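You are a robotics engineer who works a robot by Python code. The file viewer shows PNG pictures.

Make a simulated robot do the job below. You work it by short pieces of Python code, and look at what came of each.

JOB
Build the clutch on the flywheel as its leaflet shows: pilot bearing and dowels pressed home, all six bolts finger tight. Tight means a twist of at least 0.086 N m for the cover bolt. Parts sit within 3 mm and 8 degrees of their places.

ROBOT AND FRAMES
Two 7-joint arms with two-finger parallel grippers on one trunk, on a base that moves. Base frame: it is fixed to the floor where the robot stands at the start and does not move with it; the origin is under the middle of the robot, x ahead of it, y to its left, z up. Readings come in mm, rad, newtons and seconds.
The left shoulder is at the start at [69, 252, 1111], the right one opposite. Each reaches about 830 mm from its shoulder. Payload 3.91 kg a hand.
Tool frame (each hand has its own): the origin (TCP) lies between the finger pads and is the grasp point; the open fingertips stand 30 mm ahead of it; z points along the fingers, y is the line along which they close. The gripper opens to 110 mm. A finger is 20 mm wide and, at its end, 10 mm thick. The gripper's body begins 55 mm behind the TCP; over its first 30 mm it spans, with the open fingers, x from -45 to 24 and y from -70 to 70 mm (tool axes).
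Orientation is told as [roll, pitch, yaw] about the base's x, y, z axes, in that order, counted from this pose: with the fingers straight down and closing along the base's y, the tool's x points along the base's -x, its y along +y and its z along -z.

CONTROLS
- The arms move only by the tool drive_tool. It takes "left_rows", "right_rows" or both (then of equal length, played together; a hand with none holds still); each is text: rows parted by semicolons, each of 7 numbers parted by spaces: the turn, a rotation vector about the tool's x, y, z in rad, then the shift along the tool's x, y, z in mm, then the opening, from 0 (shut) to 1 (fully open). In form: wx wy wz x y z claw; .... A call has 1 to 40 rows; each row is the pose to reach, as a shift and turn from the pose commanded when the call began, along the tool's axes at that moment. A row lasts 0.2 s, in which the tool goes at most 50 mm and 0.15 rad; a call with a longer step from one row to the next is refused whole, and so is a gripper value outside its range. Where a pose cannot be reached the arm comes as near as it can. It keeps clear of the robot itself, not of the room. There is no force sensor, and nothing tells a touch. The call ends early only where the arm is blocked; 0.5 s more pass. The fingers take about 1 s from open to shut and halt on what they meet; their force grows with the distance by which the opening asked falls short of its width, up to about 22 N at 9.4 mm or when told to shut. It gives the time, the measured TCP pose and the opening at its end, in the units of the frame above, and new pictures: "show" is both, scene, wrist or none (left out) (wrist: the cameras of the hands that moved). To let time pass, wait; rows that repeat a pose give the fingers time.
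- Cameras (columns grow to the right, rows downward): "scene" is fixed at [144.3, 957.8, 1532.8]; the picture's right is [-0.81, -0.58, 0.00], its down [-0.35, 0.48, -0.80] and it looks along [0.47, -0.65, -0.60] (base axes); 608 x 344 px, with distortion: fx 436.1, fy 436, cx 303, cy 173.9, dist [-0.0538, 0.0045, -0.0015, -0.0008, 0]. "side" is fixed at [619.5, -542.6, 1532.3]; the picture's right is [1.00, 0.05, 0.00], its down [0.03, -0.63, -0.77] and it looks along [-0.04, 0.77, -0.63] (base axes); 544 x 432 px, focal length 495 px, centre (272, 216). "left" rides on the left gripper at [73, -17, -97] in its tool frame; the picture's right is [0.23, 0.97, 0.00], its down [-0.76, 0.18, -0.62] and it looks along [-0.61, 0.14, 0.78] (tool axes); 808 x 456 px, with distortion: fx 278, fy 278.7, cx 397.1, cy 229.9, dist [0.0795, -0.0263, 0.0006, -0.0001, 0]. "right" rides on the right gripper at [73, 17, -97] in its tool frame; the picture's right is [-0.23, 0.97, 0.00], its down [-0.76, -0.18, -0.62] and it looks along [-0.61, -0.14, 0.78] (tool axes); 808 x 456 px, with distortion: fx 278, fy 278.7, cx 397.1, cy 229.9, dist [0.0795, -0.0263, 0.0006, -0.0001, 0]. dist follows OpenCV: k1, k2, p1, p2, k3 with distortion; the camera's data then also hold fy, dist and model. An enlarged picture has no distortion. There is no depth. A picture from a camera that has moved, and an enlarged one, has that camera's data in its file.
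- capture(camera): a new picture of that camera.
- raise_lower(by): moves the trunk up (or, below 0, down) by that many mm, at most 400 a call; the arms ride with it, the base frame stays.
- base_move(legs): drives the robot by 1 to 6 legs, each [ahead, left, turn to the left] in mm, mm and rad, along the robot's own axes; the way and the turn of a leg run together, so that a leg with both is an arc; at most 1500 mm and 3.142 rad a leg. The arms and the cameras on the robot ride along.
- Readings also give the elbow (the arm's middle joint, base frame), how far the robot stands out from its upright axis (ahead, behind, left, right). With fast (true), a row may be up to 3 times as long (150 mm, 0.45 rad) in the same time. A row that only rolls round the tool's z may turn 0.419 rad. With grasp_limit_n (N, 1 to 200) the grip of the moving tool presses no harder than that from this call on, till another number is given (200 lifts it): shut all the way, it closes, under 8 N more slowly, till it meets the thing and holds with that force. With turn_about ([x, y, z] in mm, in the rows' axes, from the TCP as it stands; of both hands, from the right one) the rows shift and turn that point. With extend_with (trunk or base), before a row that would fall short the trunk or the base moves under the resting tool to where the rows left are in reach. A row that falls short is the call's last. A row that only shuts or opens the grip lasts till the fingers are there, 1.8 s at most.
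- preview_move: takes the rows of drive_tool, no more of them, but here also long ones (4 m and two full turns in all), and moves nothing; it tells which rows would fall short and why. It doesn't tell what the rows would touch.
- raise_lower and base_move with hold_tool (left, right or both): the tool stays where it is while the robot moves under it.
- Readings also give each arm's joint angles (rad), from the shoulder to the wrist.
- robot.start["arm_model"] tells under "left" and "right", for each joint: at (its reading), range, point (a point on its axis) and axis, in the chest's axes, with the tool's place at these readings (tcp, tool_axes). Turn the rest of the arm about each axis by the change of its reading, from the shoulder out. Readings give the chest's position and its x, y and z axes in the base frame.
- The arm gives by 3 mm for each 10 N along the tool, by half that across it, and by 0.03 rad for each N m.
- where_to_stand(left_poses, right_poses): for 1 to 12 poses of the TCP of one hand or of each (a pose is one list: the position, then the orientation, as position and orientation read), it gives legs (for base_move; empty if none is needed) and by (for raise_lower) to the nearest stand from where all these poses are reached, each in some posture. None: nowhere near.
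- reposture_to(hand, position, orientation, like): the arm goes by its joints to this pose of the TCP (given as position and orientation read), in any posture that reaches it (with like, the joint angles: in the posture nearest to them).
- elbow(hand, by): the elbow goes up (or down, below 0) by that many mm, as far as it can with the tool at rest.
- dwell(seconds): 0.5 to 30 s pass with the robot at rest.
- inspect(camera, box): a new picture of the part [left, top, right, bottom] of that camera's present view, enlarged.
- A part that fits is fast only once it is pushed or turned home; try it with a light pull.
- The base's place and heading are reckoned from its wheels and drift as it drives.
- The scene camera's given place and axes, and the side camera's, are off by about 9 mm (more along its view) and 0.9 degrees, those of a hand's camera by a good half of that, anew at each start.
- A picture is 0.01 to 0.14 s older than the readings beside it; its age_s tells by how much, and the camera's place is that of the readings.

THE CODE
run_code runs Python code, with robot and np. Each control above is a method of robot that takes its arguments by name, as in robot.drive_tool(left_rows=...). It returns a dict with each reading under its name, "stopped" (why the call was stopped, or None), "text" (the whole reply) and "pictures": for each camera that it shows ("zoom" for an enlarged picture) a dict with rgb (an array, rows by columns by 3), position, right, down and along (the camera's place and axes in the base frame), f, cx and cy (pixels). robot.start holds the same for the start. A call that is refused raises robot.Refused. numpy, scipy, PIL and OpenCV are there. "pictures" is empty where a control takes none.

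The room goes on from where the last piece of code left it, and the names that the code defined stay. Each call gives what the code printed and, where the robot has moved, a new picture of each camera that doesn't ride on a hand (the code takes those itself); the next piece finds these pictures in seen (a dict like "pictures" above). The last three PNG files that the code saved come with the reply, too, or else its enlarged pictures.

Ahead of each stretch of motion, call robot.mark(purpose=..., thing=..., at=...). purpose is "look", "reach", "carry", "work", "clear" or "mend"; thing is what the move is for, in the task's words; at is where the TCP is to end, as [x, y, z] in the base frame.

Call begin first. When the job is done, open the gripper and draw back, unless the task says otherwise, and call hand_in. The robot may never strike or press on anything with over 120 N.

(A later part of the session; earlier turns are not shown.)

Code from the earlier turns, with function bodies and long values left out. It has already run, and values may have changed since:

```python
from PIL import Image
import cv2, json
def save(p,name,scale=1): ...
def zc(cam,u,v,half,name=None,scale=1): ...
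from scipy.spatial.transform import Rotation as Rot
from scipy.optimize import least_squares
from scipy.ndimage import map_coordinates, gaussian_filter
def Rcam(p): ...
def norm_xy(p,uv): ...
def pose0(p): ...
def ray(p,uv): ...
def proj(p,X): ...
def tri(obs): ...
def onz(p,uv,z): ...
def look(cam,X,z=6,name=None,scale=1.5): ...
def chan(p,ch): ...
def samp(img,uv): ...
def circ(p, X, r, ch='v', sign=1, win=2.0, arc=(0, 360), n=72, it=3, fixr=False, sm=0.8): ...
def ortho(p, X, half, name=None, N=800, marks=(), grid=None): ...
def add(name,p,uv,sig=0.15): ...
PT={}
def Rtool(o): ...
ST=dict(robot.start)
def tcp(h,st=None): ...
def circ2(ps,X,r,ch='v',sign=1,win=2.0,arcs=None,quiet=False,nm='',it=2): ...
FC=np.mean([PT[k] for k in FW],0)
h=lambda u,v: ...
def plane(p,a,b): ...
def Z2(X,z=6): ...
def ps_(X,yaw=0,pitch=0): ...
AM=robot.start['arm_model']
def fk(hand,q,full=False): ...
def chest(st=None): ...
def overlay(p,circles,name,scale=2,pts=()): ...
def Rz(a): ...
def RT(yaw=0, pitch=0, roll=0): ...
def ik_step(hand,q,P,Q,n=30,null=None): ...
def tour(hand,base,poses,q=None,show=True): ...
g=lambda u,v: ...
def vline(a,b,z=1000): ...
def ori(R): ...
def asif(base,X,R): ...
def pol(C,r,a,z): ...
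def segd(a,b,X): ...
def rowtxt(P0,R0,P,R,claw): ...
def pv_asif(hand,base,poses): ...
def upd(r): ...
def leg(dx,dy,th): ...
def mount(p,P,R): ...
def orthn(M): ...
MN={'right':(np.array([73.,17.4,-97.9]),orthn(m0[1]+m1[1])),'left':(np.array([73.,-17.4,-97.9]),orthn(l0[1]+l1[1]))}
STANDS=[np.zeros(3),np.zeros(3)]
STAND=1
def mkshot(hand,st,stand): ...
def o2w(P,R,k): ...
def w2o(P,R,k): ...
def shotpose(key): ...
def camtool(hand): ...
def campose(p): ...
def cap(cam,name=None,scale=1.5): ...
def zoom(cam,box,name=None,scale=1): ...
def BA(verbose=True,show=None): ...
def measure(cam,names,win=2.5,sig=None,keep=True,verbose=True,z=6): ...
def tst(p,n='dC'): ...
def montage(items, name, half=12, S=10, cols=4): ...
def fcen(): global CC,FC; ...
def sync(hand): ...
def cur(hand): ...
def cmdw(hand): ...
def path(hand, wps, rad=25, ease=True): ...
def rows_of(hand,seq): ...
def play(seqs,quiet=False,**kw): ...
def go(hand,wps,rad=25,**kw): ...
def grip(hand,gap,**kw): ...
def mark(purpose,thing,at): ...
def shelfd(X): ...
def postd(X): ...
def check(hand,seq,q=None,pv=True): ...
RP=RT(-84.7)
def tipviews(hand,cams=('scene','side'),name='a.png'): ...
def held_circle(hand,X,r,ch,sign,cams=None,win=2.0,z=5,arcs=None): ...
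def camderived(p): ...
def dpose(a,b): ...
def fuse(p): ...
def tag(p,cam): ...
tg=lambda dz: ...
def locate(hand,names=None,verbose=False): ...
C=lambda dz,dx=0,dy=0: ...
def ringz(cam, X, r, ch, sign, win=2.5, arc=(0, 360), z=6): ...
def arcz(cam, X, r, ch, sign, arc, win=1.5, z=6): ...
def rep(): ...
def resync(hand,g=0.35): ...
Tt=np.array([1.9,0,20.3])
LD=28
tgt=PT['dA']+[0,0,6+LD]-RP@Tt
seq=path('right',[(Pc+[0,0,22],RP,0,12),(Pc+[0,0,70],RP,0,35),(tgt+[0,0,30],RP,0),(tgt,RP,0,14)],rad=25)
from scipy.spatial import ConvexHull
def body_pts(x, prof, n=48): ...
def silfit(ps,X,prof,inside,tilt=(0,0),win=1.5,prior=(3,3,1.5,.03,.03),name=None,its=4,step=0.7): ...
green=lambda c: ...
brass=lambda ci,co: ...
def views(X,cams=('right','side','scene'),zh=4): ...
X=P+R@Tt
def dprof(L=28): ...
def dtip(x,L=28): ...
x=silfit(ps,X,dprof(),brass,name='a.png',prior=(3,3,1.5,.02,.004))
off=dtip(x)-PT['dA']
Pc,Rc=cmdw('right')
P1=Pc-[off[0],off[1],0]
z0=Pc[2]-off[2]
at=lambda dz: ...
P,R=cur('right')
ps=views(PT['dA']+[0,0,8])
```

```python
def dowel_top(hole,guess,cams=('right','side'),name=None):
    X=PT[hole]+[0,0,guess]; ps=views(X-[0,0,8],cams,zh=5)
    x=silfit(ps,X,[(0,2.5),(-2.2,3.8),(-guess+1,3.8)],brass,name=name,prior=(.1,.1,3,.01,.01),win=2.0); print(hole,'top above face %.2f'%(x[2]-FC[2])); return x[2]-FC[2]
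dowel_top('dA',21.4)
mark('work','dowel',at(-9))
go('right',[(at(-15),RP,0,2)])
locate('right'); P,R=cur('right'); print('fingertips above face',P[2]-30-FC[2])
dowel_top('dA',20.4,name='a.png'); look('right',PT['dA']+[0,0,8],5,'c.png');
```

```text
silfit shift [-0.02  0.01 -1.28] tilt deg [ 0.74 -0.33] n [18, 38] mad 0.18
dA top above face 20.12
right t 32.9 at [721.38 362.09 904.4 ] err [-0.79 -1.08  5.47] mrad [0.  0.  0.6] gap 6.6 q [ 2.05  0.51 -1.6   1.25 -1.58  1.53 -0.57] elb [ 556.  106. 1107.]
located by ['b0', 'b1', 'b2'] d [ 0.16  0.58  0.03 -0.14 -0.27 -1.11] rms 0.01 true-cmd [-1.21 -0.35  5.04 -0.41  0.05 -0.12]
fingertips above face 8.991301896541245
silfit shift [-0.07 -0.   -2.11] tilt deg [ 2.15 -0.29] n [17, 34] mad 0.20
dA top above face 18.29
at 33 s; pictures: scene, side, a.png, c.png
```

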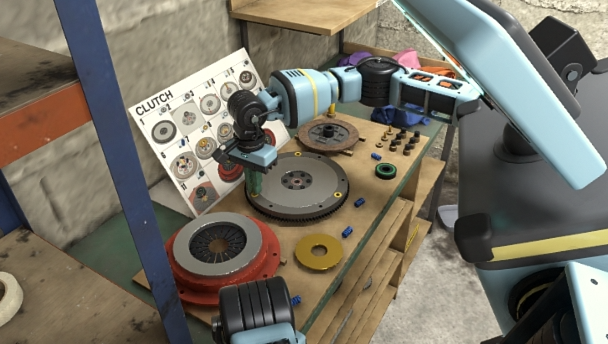

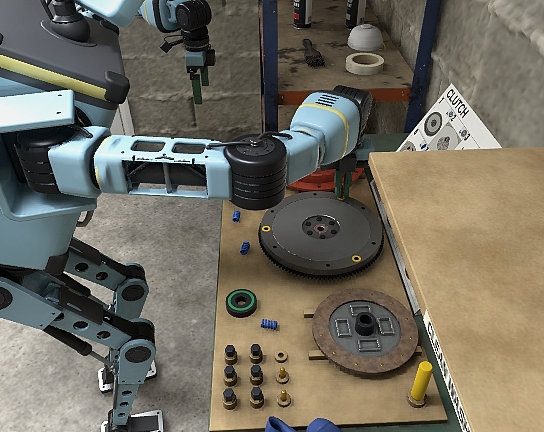

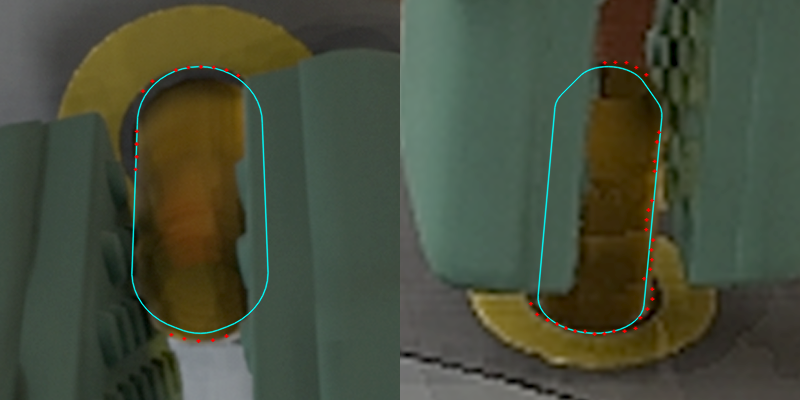

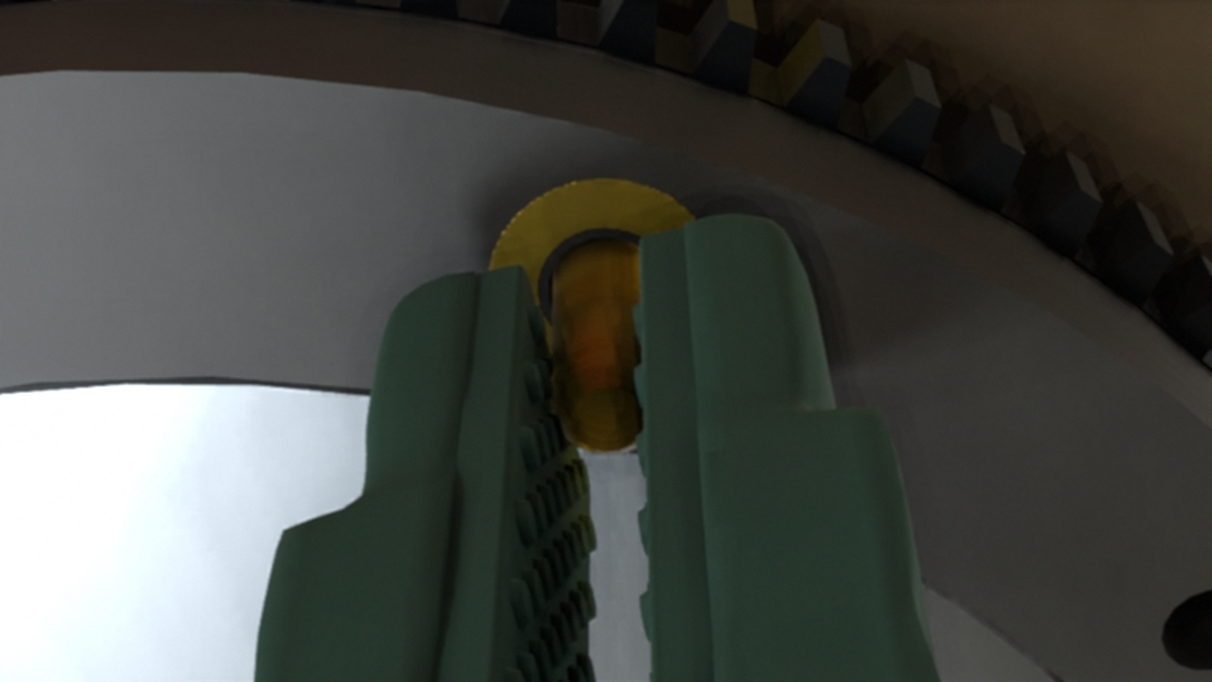

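```python
def topedge(hand,hole,lo=12,hi=24):
    # height of the dowel's top from its far outline in the hand camera
    cap(hand); X=PT[hole]; p=look(hand,X+[0,0,10],6); c,_=campose(p); d=(X-c)*[1,1,0]; d/=np.linalg.norm(d)
    zs=np.linspace(lo,hi,241); pts=X+d*2.5+np.outer(zs,[0,0,1]); a=p['rgb'].astype(float)
    v=samp(gaussian_filter((a[...,0]-a[...,2])/(a[...,0]+a[...,2]+5),1),proj(p,pts)); g=np.gradient(v); return zs[np.argmin(g)]
print('top',topedge('right','dA'))
go('right',[(at(-19),RP,0,2)])
locate('right'); P,R=cur('right'); print('fingertips above face',P[2]-30-FC[2],'top',topedge('right','dA'))
look('right',PT['dA']+[0,0,8],5,'c.png');
```

```text
top 19.15
right t 33.8 at [721.17 363.59 900.7 ] err [-0.99  0.42  5.77] mrad [0.  0.  0.6] gap 6.6 q [ 2.05  0.51 -1.6   1.25 -1.58  1.52 -0.57] elb [ 554.  107. 1104.]
located by ['b0', 'b1', 'b2'] d [ 0.22 -0.82 -0.46 -0.2  -0.88 -0.99] rms 0.02 true-cmd [-1.31 -0.12  4.84 -0.36 -0.75 -0.2 ]
fingertips above face 4.786065062488774 top 14.5
at 34 s; pictures: scene, side, c.png
```

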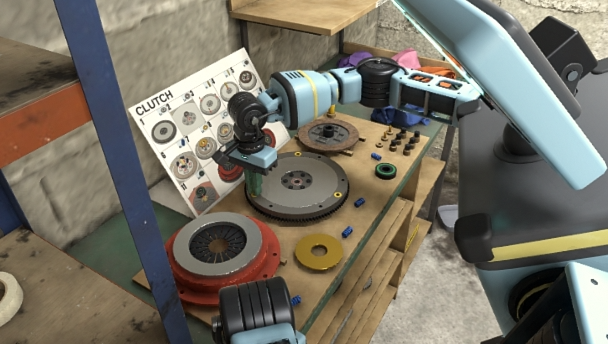

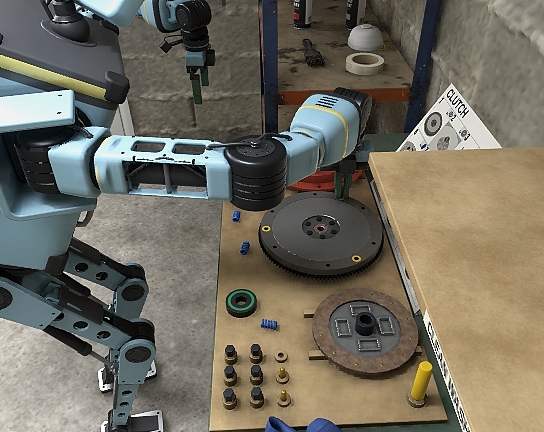

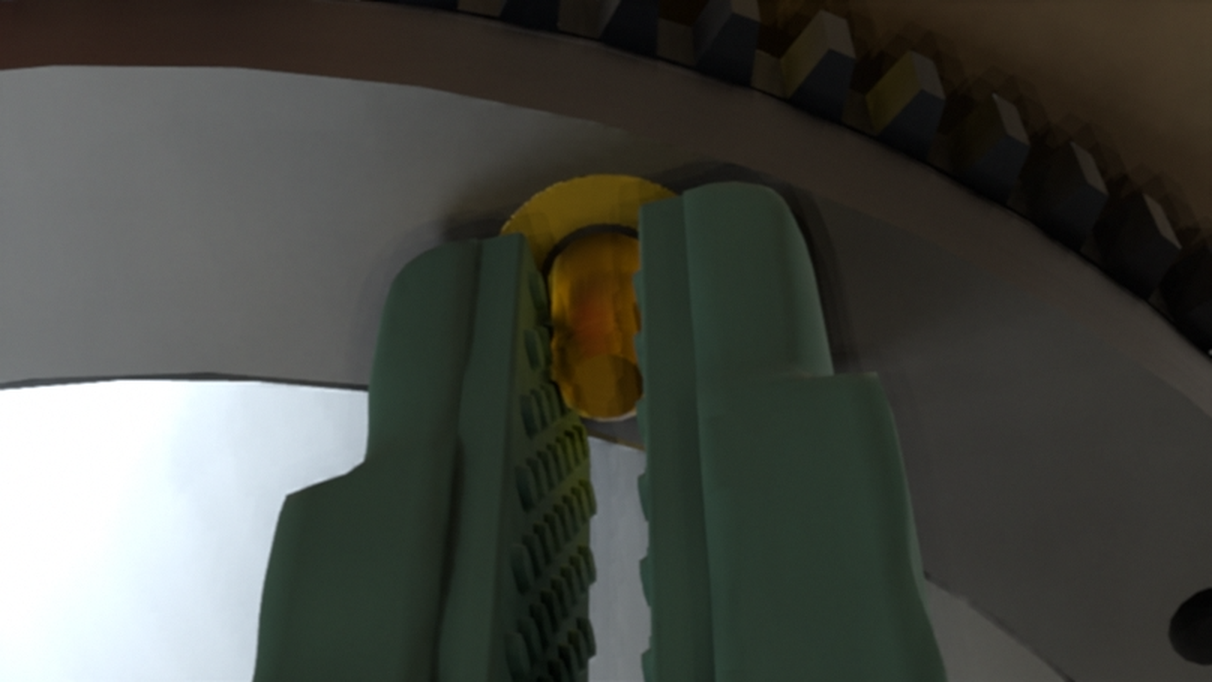

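```python
go('right',[(at(-23),RP,0,2)])
locate('right'); P,R=cur('right'); print('fingertips above face',P[2]-30-FC[2],'top',topedge('right','dA',8,20))
look('right',PT['dA']+[0,0,8],5,'c.png');
```

```text
right t 34.5 at [721.67 363.29 898.6 ] err [-0.49  0.12  7.67] mrad [ 3.3 -3.7 -0.4] gap 6.6 q [ 2.04  0.51 -1.6   1.25 -1.58  1.52 -0.57] elb [ 554.  104. 1104.]
located by ['b0', 'b1', 'b2'] d [-0.35 -0.54  0.32 -0.73  1.69 -0.25] rms 0.02 true-cmd [-1.35 -0.13  7.83  1.39 -1.74 -0.37]
fingertips above face 3.773821749172612 top 13.600000000000001
at 35 s; pictures: scene, side, c.png
```

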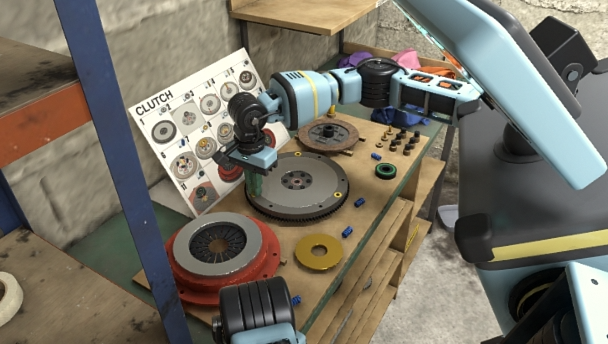

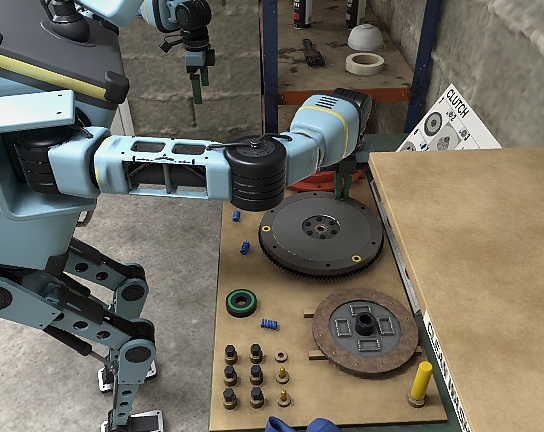

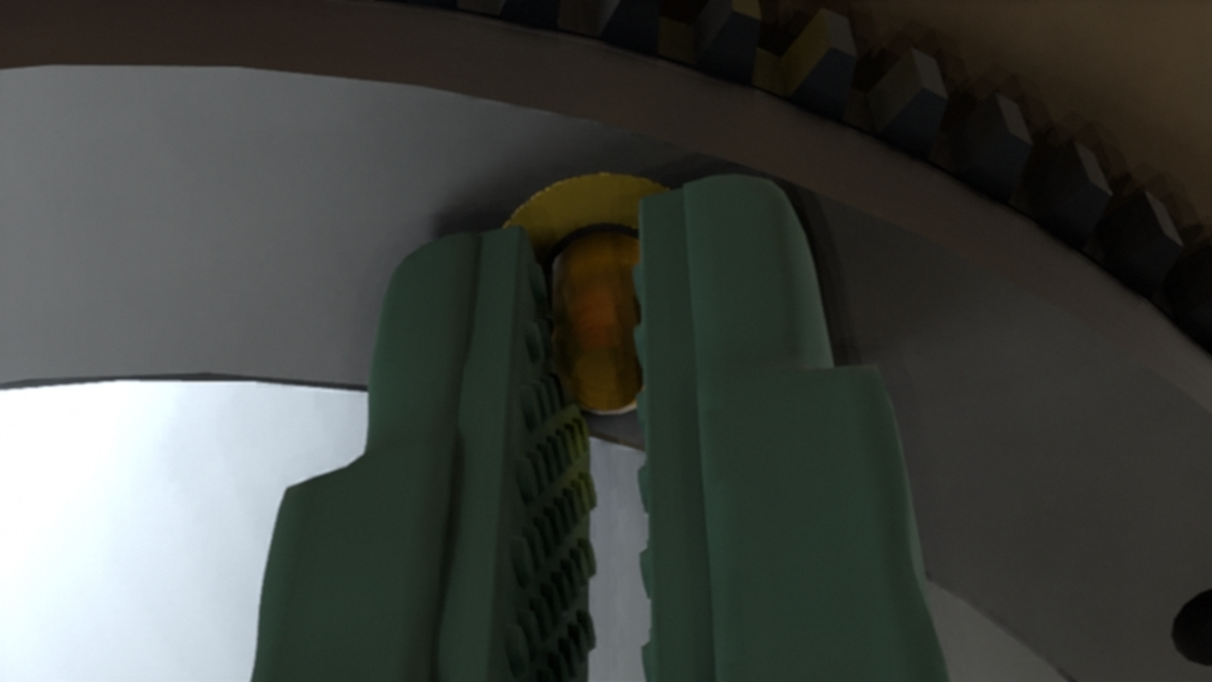

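```python
go('right',[(at(-26),RP,0,2)])
locate('right'); P,R=cur('right'); print('fingertips above face',P[2]-30-FC[2],'top',topedge('right','dA',8,20))
zf=P[2]
# light pull: command 2.5 mm above the unloaded height (about 8 N)
Pc,_=cmdw('right'); e0=-0.9
go('right',[(np.array([Pc[0],Pc[1],zf-e0+2.5]),RP,0,5)])
locate('right'); P,R=cur('right'); print('fingertips above face',P[2]-30-FC[2],'top',topedge('right','dA',8,20))
look('right',PT['dA']+[0,0,8],5,'c.png');
```

```text
right t 35.1 at [721.78 361.79 895.8 ] err [-0.39 -1.38  7.87] mrad [ 4.2 -1.6  0.6] gap 6.7 q [ 2.04  0.51 -1.6   1.25 -1.58  1.51 -0.57] elb [ 552.  106. 1105.]
located by ['b0', 'b1', 'b2'] d [-0.    0.76  0.79 -0.17  0.69  0.21] rms 0.01 true-cmd [-1.37  0.14  8.2   2.74 -0.94  0.41]
fingertips above face 1.1519283107752472 top 13.100000000000001
right t 36.1 at [721.88 361.89 895.9 ] err [-0.29 -1.28 -3.63] mrad [1.8 2.2 3.6] gap 6.6 q [ 2.04  0.51 -1.6   1.26 -1.58  1.52 -0.56] elb [ 554.  105. 1101.]
located by ['b0', 'b1', 'b2'] d [-0.5   0.51 -0.1   0.16 -0.86 -3.19] rms 0.01 true-cmd [-1.36  0.25 -3.66  0.64  0.88 -0.25]
fingertips above face 0.8919613861240805 top 13.05
at 36 s; pictures: scene, side, c.png
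```

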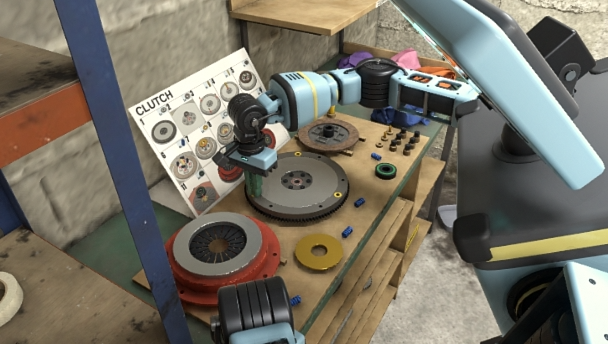

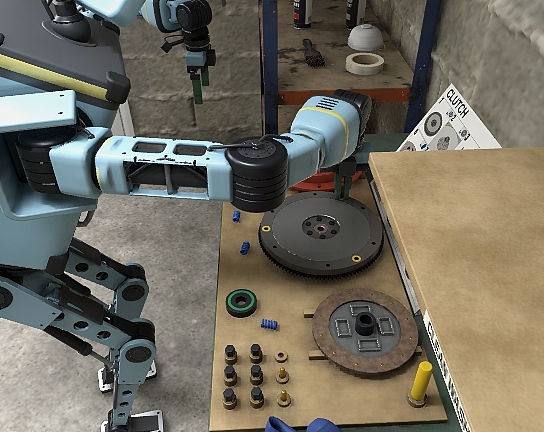

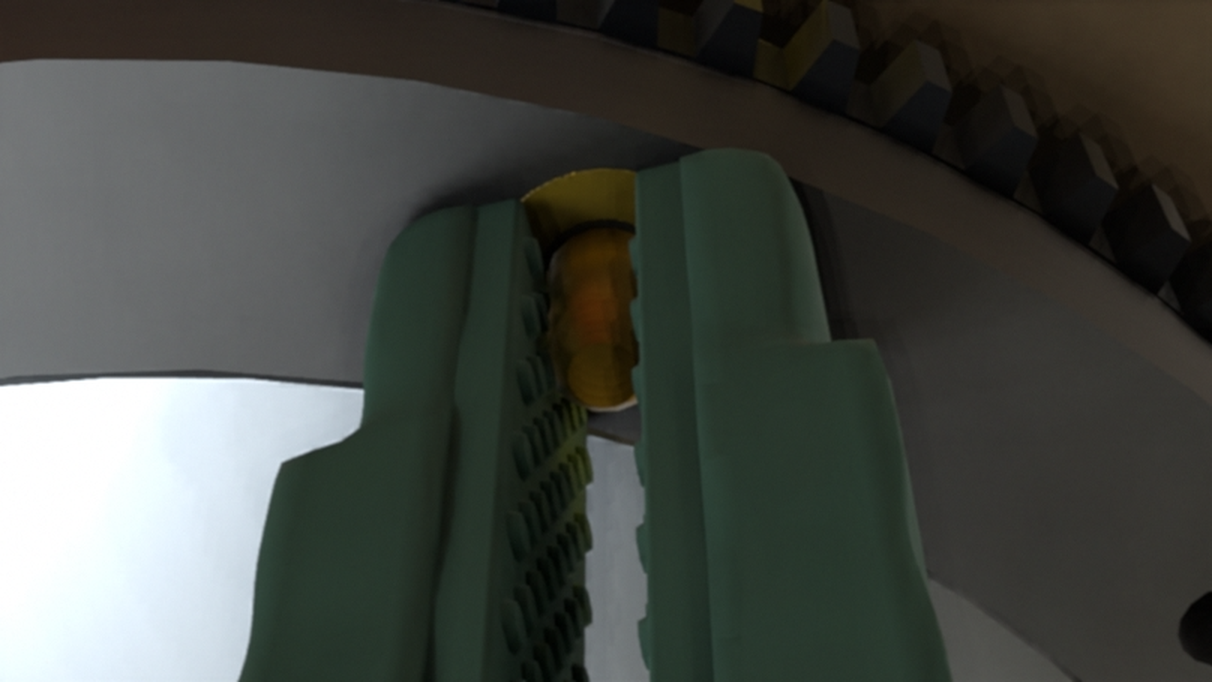

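```python
print('dir check',PT['D2']-PT['D1'],PT['D3']-PT['D1'])
DT={1:PT['D1t'].copy()}; DT[2]=DT[1]+[3.68,-39.85,0]; DT[3]=DT[1]+[7.36,-79.7,0]
Pc,_=cmdw('right'); P0=Pc-[0,0,2.5]
mark('clear','dowel',P0+[0,0,45])
play({'right':[(P0,RP,18/110),(P0,RP,20/110)]},quiet=True)
X=DT[2]; eD=np.array([0.6,-2.0,0.5])
mark('reach','dowel',X+[0,0,21])
seq=path('right',[(P0+[0,0,45],RP,20,25),(X+[0,0,75],RP,20),(X+[0,0,20.5]-eD,RP,20,18)],rad=25)
check('right',seq); play({'right':seq})
def dowel_in_hand(X):
    cap('right');cap('side');P,R=cur('right'); p1=look('right',X,6,'a.png'); p2=look('side',X,6,'b.png',2)
    f1=circ(p1,X,2.4,'r',0,1.3); f2=circ(p2,X,2.4,'v',0,1.2)
    print('hand',f1['X']-X,'r %.2f mad %.2f'%(f1['r'],f1['mad']),'side',f2['X']-X,'r %.2f mad %.2f'%(f2['r'],f2['mad']),'tool',(f1['X']-P)@R); return (f1['X']-P)@R
Tt=dowel_in_hand(X)
X=PT['dA']+[0,0,14]; ps=views(X,('side','scene')); 
x=silfit(ps,X,[(0,2.5),(-2.2,3.8),(-7,3.8)],brass,name='c.png',prior=(.3,.3,3,.002,.002)); print('dA top',x[2]-FC[2])
```

```text
dir check [  3.67 -39.85  -0.03] [  7.34 -79.84   0.06]
rows 17 axis-to-shelf 87 post 396 joint margin 0.40 err 0 q [ 2.04  1.72 -1.68  1.84 -1.6   1.44 -1.2 ] elbow [ 317. -194. 1110.] every row is in reach
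right t 40.5 at [603.75 -82.45 879.8 ] err [1.75 1.16 0.79] mrad [1.6 4.2 3.6] gap 20.6 q [ 1.94  1.72 -1.58  1.83 -1.59  1.43 -1.2 ] elb [ 314. -192. 1114.]
hand [ 0.74 -0.07  0.  ] r 2.54 mad 0.04 side [-0.03  0.1   0.  ] r 2.48 mad 0.03 tool [-2.75  0.36 20.21]
silfit shift [ 0.03  0.09 -0.25] tilt deg [-0.01 -0.  ] n [37, 41] mad 0.14
dA top 13.744964559015557
at 40 s; pictures: scene, side, a.png, b.png, c.png
```

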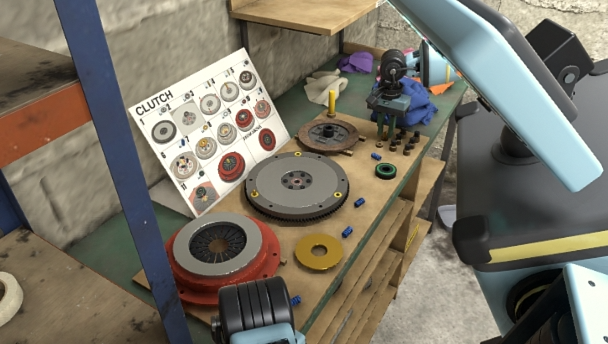

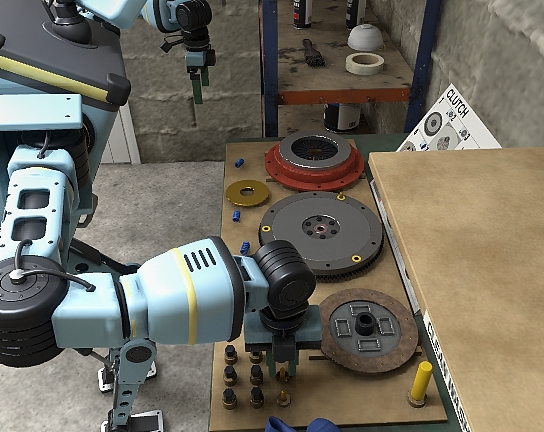

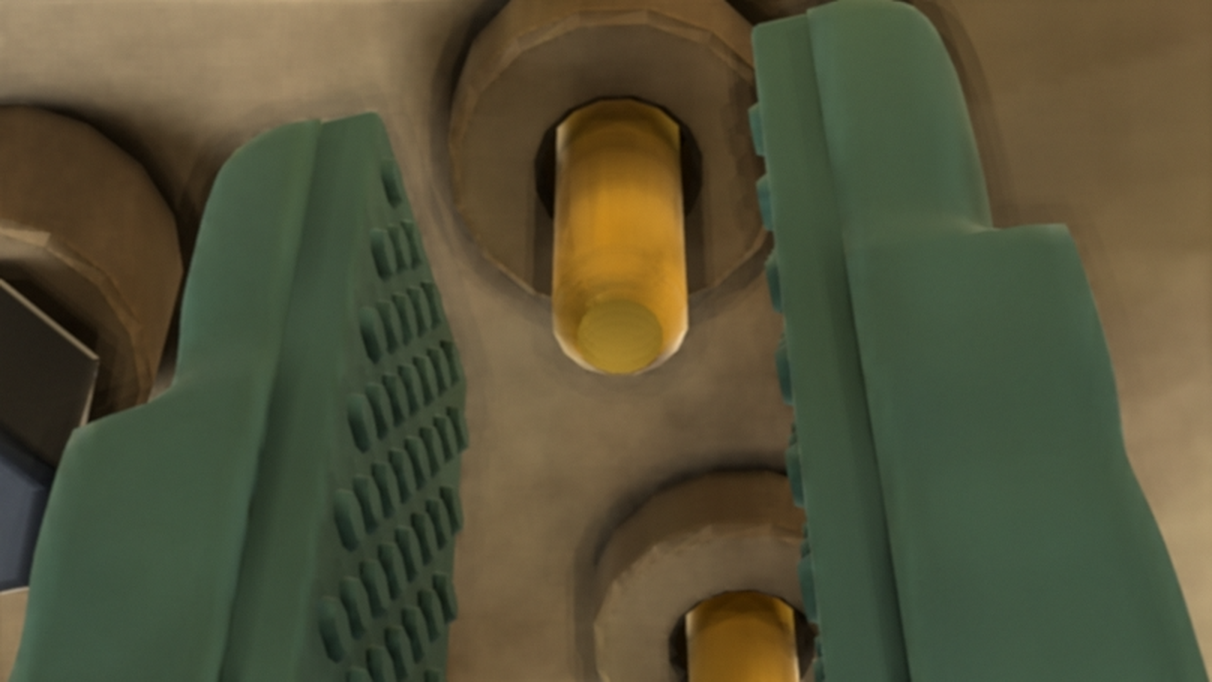

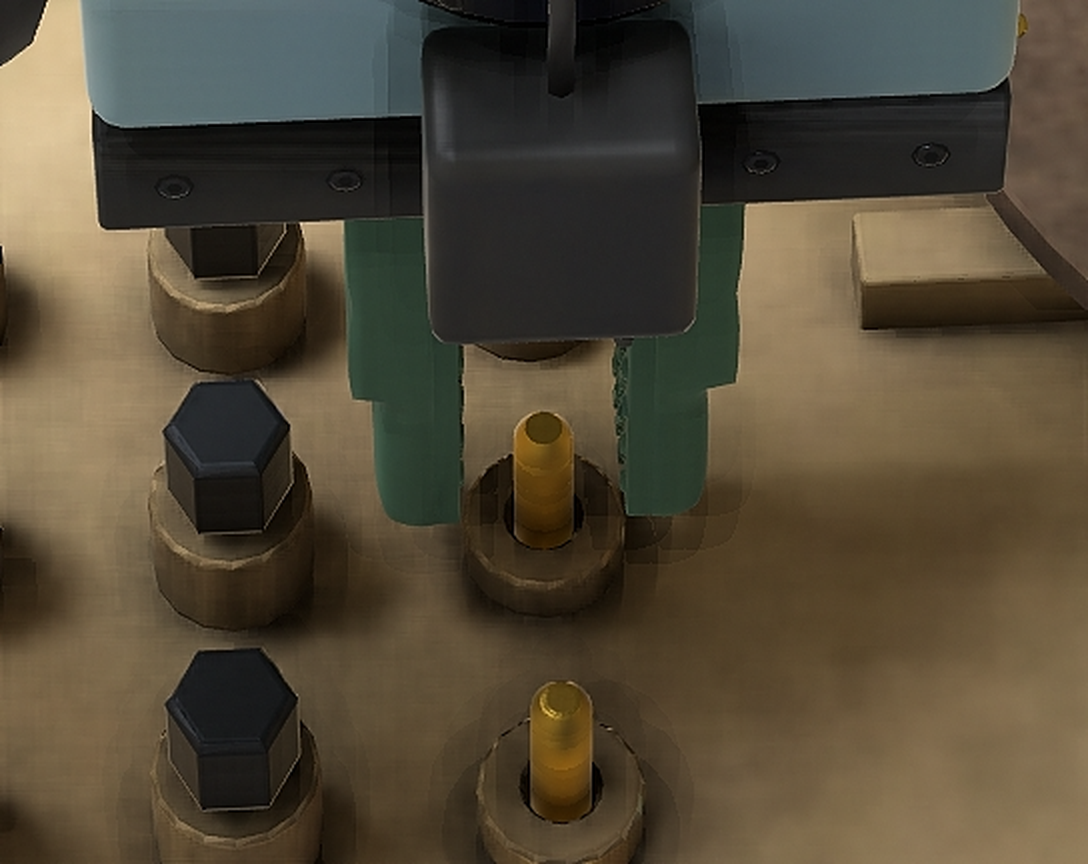

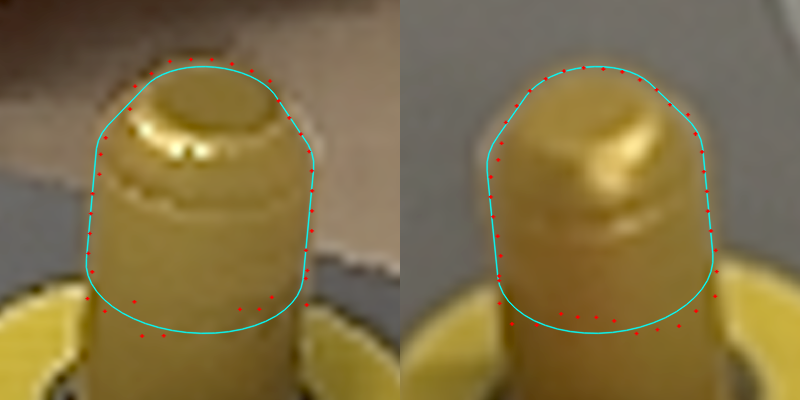

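```python
grip('right',0)
Tt=np.array([Tt[0],0,20.2])
tgt=PT['dB']+[0,0,5+LD]-RP@Tt
Pc,_=cmdw('right')
seq=path('right',[(Pc+[0,0,22],RP,0,12),(Pc+[0,0,62],RP,0,35),(np.array([640,150,Pc[2]+62]),RP,0),(tgt+[0,0,16],RP,0,35),(tgt,RP,0,12)],rad=35)
check('right',seq)
for i in range(4,len(seq),2): check('right',seq[:i],pv=False)
cap('side'); c,Rc=o2w(*chest(),STANDS[STAND]); _,_,pts,ax=fk('right',ST['right_joint angles'],True); W=pts@Rc.T+c; print(W)
p=zoom('side',[0,190,340,432]); d=(W[5]-W[3])/np.linalg.norm(W[5]-W[3]); v=np.cross(d,W[5]-campose(p)[0]); v/=np.linalg.norm(v)
overlay(p,[],'a.png',2,pts=[W[5]-d*s+v*r for s in (0,50,100,150,200,250) for r in(-60,-40,0,40,60)]);
```

```text
right t 41.0 at [603.75 -82.45 879.7 ] err [1.75 1.16 0.69] mrad [1.6 4.2 3.6] gap 6.5 q [ 1.94  1.72 -1.58  1.83 -1.59  1.43 -1.2 ] elb [ 316. -190. 1115.]
rows 14 axis-to-shelf 90 post 579 joint margin 0.36 err 0 q [ 2.01  0.96 -1.48  1.45 -1.61  1.6  -0.83] elbow [ 511.  -40. 1099.] every row is in reach
rows 4 axis-to-shelf 126 post 792 joint margin 0.39 err 0 q [ 2.02  1.7  -1.46  1.87 -1.55  1.62 -1.15] elbow [ 323. -192. 1115.] 
rows 6 axis-to-shelf 106 post 708 joint margin 0.38 err 0 q [ 2.02  1.53 -1.45  1.94 -1.55  1.63 -0.91] elbow [ 375. -170. 1112.] 
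rows 8 axis-to-shelf 98 post 625 joint margin 0.37 err 0 q [ 2.03  1.32 -1.45  1.94 -1.56  1.64 -0.7 ] elbow [ 433. -132. 1109.] 
rows 10 axis-to-shelf 98 post 579 joint margin 0.36 err 0 q [ 2.03  1.13 -1.46  1.78 -1.57  1.64 -0.66] elbow [ 479.  -87. 1107.] 
rows 12 axis-to-shelf 90 post 579 joint margin 0.36 err 0 q [ 2.03  0.98 -1.47  1.49 -1.6   1.63 -0.81] elbow [ 508.  -46. 1105.] 
[[ 197.92  192.57 1110.91]
 [ 221.8   126.77 1110.91]
 [ 241.77   28.98 1112.92]
 [ 317.33 -193.38 1113.27]
 [ 417.77 -176.73 1098.82]
 [ 602.76  -84.15 1069.29]
 [ 602.58  -84.04 1014.24]]
at 41 s; pictures: scene, side, a.png
```

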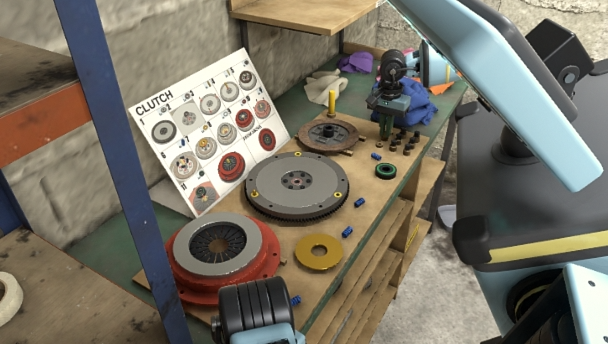

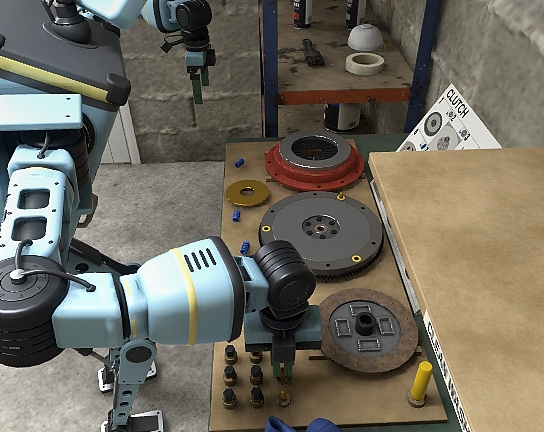

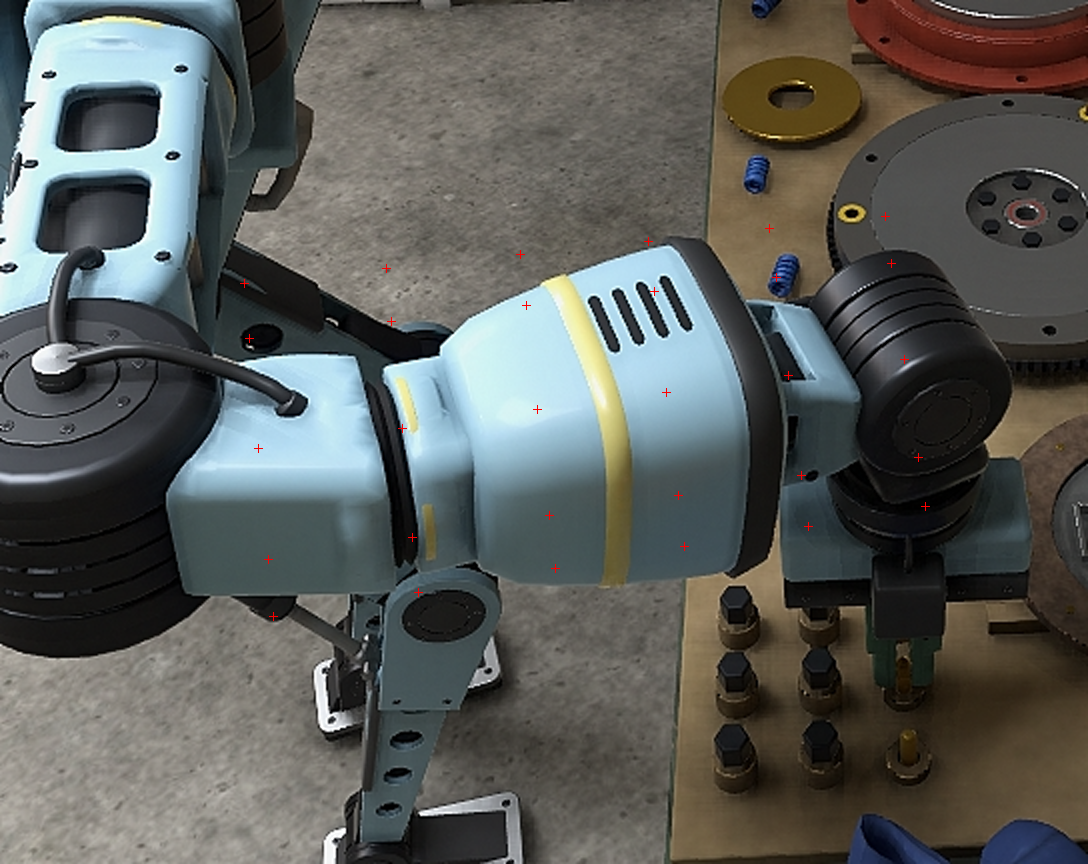

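```python
def check(hand,seq,q=None,pv=True):
    c,Rc=o2w(*chest(),STANDS[STAND]); q=np.array(ST[hand+'_joint angles'] if q is None else q); lim=np.array(AM[hand]['range']); ms=mp=mm=1e9;me=0
    for P,R,_ in seq:
        q,e,pts=ik_step(hand,q,Rc.T@(P-c),Rc.T@R,5); W=pts@Rc.T+c; d=(W[5]-W[4])/np.linalg.norm(W[5]-W[4])
        L=[(W[5]-d*s,r) for s,r in((0,55),(40,50),(75,66),(100,66),(125,64),(150,60),(175,55),(220,50),(260,50))]+[(W[3],70),(W[5]+(P-W[5])*.3,45)]
        L+=[(P+R@[a,b,-75],25) for a in(-25,10) for b in(-55,0,55)]+[(P+R@[73,0,-97],35)]
        ms=min(ms,min(shelfd(X)-r for X,r in L));mp=min(mp,min(postd(X)-r for X,r in L));mm=min(mm,np.minimum(q-lim[:,0],lim[:,1]-q).min());me=max(me,e)
    print('rows',len(seq),'clear of shelf %.0f post %.0f joint margin %.2f err %.0f'%(ms,mp,mm,me),'q',q,'elbow',W[3].round(0),robot.preview_move(**{hand+'_rows':rows_of(hand,seq)})['text'] if pv else '')
    return q,ms,mp
q,ms,mp=check('right',seq)
if ms>10:
    mark('carry','dowel',tgt-[0,0,19]); play({'right':seq})
    locate('right')
    P,R=cur('right'); X=P+R@Tt; ps=views(X-[0,0,16])
    x=silfit(ps,X,dprof(),brass,name='a.png',prior=(3,3,1.5,.02,.004)); off=dtip(x)-PT['dB']; print('tip-hole',off,'tool',(x[:3]-P)@R)
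    look('right',PT['dB']+[0,0,8],6,'b.png')
```

```text
rows 14 clear of shelf 16 post 472 joint margin 0.36 err 0 q [ 2.01  0.96 -1.48  1.45 -1.61  1.6  -0.83] elbow [ 511.  -40. 1099.] every row is in reach
right t 44.3 at [738.52 166.38 917.7 ] err [-0.22 -1.49 -0.49] mrad [1.6 4.2 3.6] gap 6.5 q [ 2.01  0.96 -1.48  1.45 -1.61  1.61 -0.83] elb [ 509.  -39. 1097.]
located by ['b3', 'b4', 'b5'] d [-0.09  0.36 -0.44  0.29 -0.44 -1.21] rms 0.01 true-cmd [-0.52 -1.14 -1.46  0.78  3.1   2.07]
silfit shift [-0.15  0.03  0.64] tilt deg [ 0.54 -0.72] n [21, 43, 30] mad 0.15
tip-hole [-0.38 -0.83  4.19] tool [-2.71 -0.15 19.56]
at 44 s; pictures: scene, side, a.png, b.png
```

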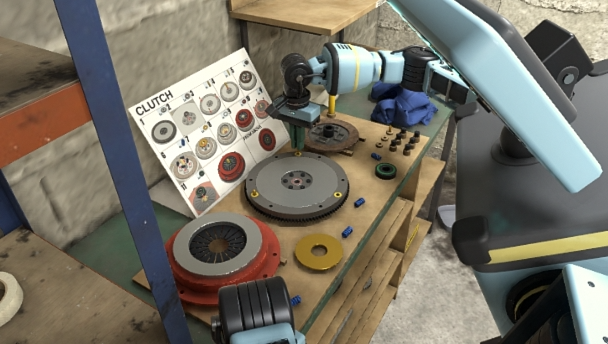

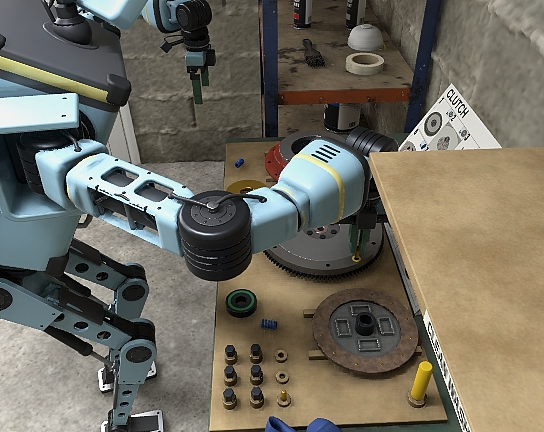

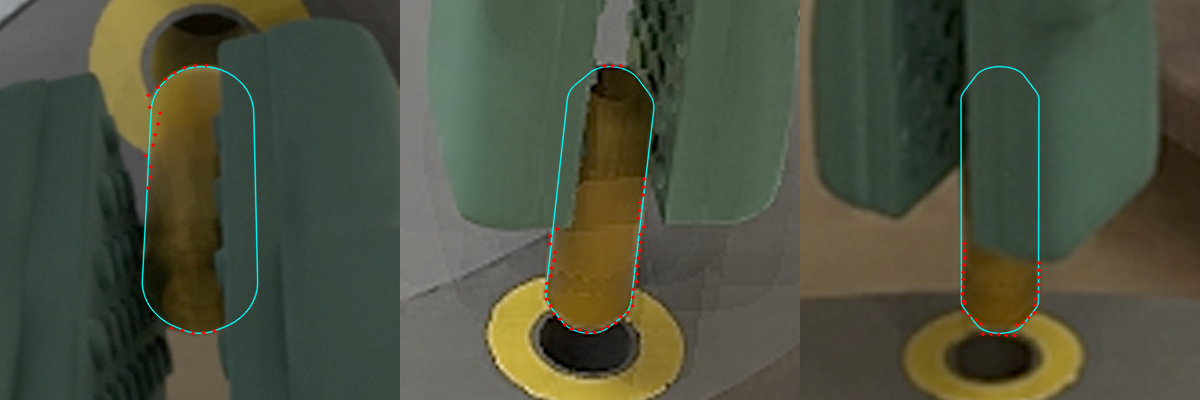

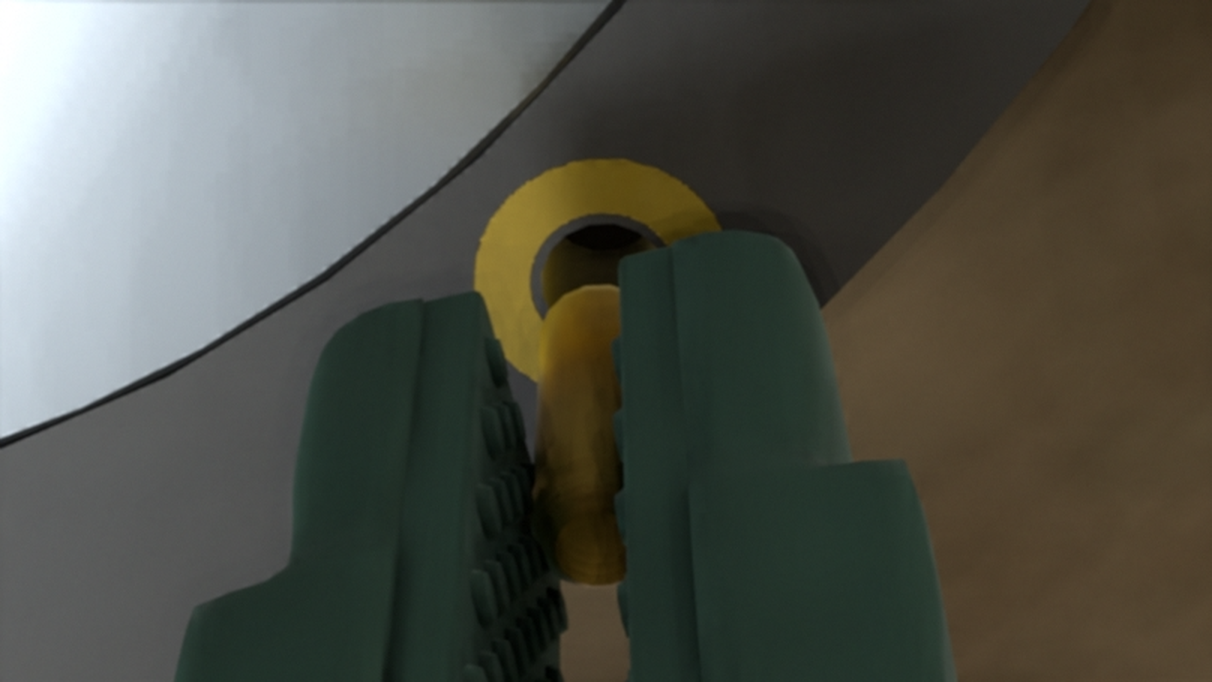

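```python
p=look('right',PT['dB']+[0,0,8],6); X=PT['dB']; c,_=campose(p); d=(X-c)*[1,1,0]; d/=np.linalg.norm(d)
zs=np.linspace(-17,-5,121); v=samp(gaussian_filter(chan(p,'v'),.7),proj(p,X+d*4.1+np.outer(zs,[0,0,1]))); print('hole depth',zs[np.argmax(np.gradient(v))])
def press_dowel(hole,off):
    Pc,Rc=cmdw('right'); e0=cur('right')[0][2]-Pc[2]; P1=Pc-[off[0],off[1],0]; z0=Pc[2]-off[2]
    at=lambda dz: np.array([P1[0],P1[1],z0+dz])
    mark('work','dowel',at(-14))
    go('right',[(at(1.5),RP,0,3),(at(-24),RP,0,3)])
    locate('right'); P,R=cur('right'); print('fingertips above face',P[2]-30-FC[2],'top',topedge('right',hole,8,20))
    return P1,P[2]-e0
P1,zf=press_dowel('dB',off); look('right',PT['dB']+[0,0,8],5,'c.png');
```

```text
hole depth -8.2
right t 46.7 at [739.51 168.78 897.8 ] err [0.4  0.08 7.8 ] mrad [-0.1  1.  -0.4] gap 6.6 q [ 1.97  0.95 -1.48  1.44 -1.63  1.57 -0.83] elb [ 511.  -38. 1093.]
located by ['b3', 'b4', 'b5'] d [-0.32 -0.44  0.41 -0.43 -0.31  0.58] rms 0.03 true-cmd [-0.26 -0.62  7.73 -1.11  0.76  0.08]
fingertips above face 2.748844082943947 top 12.850000000000001
at 47 s; pictures: scene, side, c.png
```

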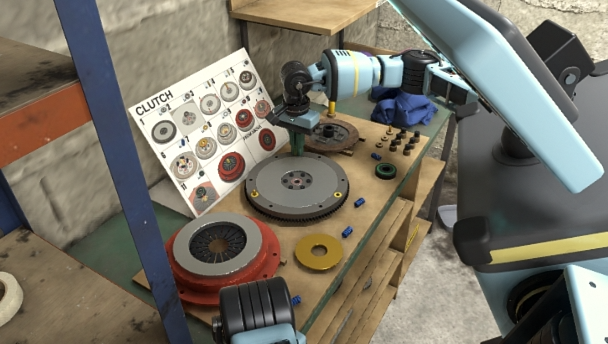

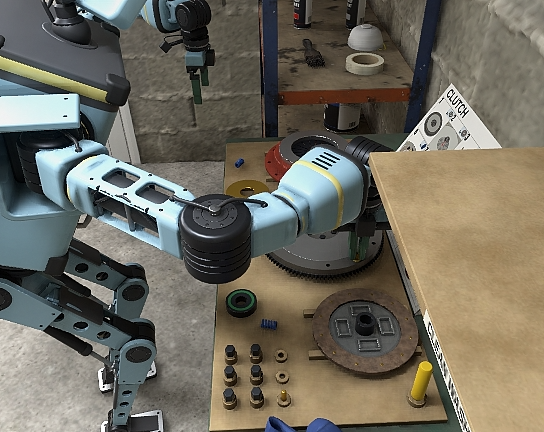

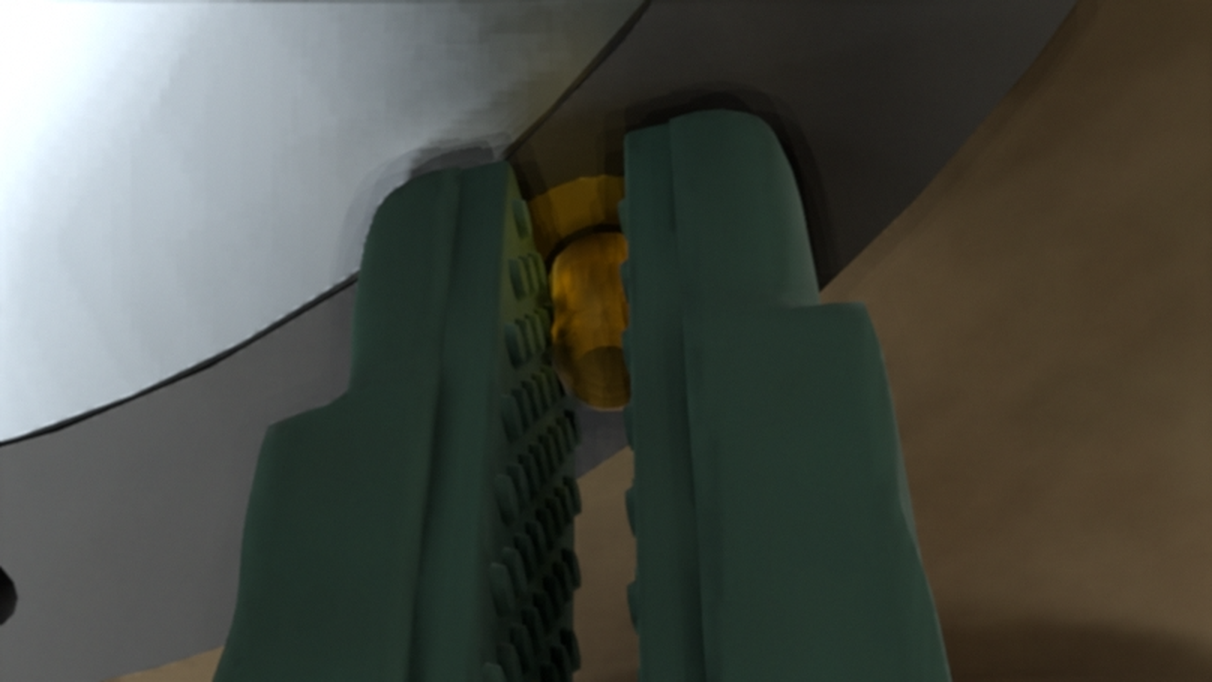

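```python
zs=np.linspace(-18,-9.5,86); v=samp(gaussian_filter(chan(p,'v'),.7),proj(p,X+d*4.1+np.outer(zs,[0,0,1]))); print('hole depth',zs[np.argmax(np.gradient(v))],v[::5].round(0))
def pull_check(hole,P1,zf):
    z1=cur('right')[0][2]
    go('right',[(np.array([P1[0],P1[1],zf+2.5]),RP,0,5)])
    locate('right'); P,R=cur('right'); print('rose by',P[2]-z1,'top',topedge('right',hole,8,20)); return P[2]-z1
rise=pull_check('dB',P1,zf)
```

```text
hole depth -13.8 [11.  3.  4.  4.  3.  4.  3.  3.  4.  8. 10. 13. 16. 17. 18. 20. 19. 19.]
right t 47.7 at [739.61 168.78 897.6 ] err [ 0.5   0.08 -4.09] mrad [1.5 6.2 1.6] gap 6.5 q [ 1.97  0.96 -1.48  1.45 -1.63  1.57 -0.83] elb [ 512.  -40. 1091.]
located by ['b3', 'b4', 'b5'] d [-0.54 -0.62 -0.09 -0.65 -1.49 -0.13] rms 0.03 true-cmd [-0.16 -0.5  -4.46  1.25  5.1   1.85]
rose by -0.5040272706709175 top 12.600000000000001
at 48 s; pictures: scene, side, 525_zoom.png, 526_zoom.png, 528_zoom.png
```

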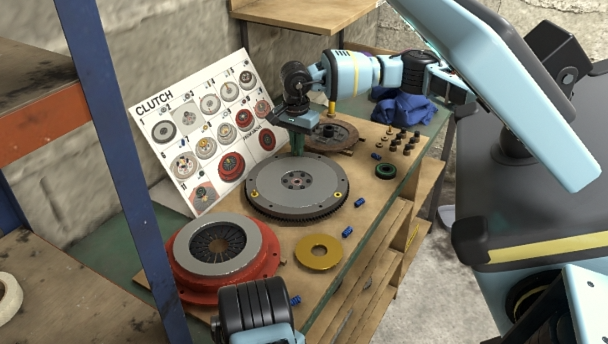

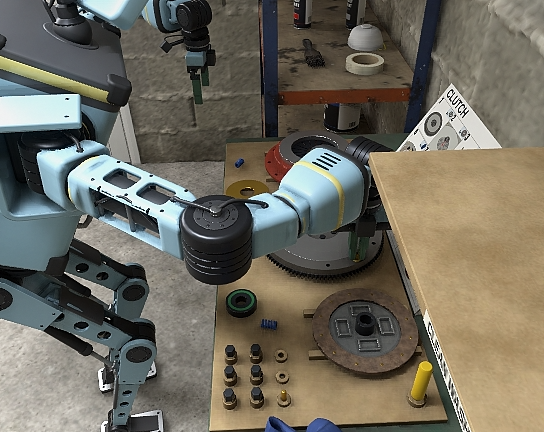

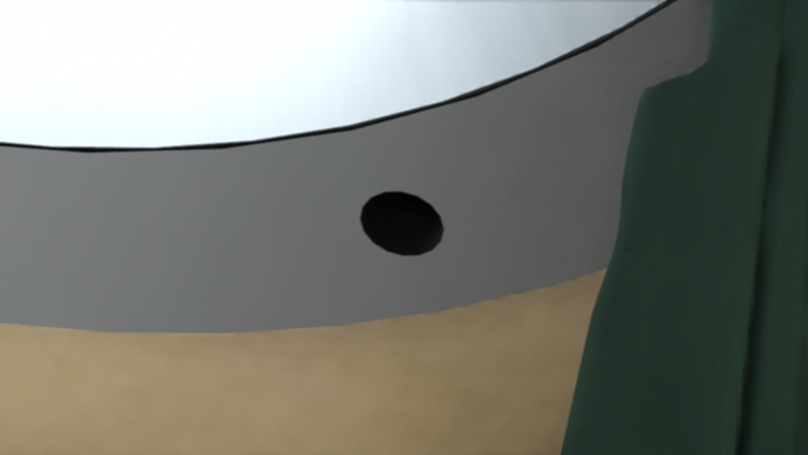

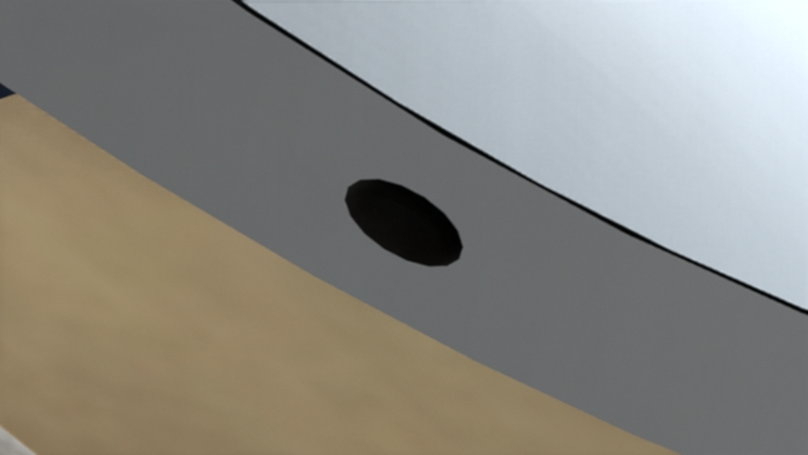

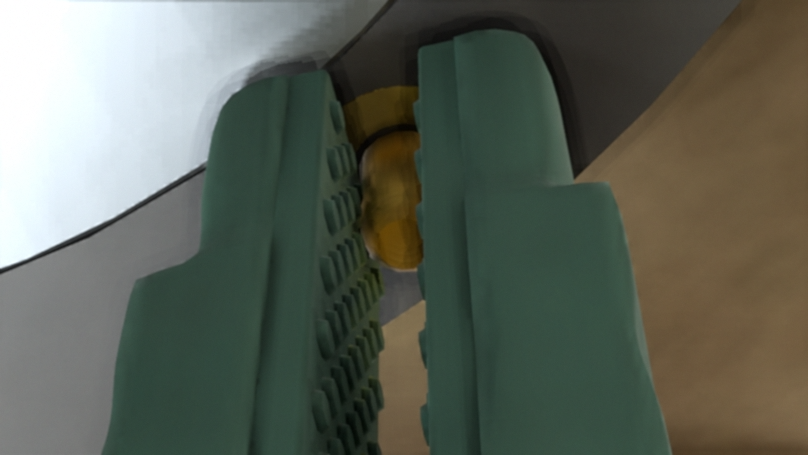

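```python
Pc,_=cmdw('right'); P0=Pc-[0,0,2.5]
mark('clear','dowel',P0+[0,0,30])
play({'right':[(P0,RP,18/110),(P0,RP,20/110)]},quiet=True)
X=DT[3]
seq=path('right',[(P0+[0,0,30],RP,20,20),(np.array([635,130,935]),RP,20),(X+[0,0,70],RP,20),(X+[0,0,20.5],RP,20,18)],rad=25)
q,ms,mp=check('right',seq)
if ms>10:
    mark('reach','dowel',X+[0,0,21]); play({'right':seq})
    Tt=dowel_in_hand(X)
    X=PT['dB']+[0,0,14]; ps=views(X,('side','scene')); 
    x=silfit(ps,X,[(0,2.5),(-2.2,3.8),(-7,3.8)],brass,name='c.png',prior=(.3,.3,3,.002,.002)); print('dB top',x[2]-FC[2])
```

```text
rows 14 clear of shelf 19 post 477 joint margin 0.37 err 0 q [ 1.93  1.75 -1.56  1.73 -1.57  1.43 -1.33] elbow [ 309. -196. 1113.] every row is in reach
right t 51.6 at [ 607.88 -125.92  879.8 ] err [ 1.6  -0.47  0.29] mrad [-0.1  1.   2.6] gap 20.4 q [ 1.84  1.75 -1.49  1.73 -1.55  1.42 -1.34] elb [ 306. -194. 1116.]
hand [0.76 0.21 0.  ] r 2.50 mad 0.03 side [-0.03  0.16  0.  ] r 2.45 mad 0.05 tool [ 0.55  0.44 19.97]
silfit shift [ 0.06  0.58 -0.35] tilt deg [-0.    0.01] n [38, 40] mad 0.09
dB top 13.660519492972526
at 52 s; pictures: scene, side, a.png, b.png, c.png
```

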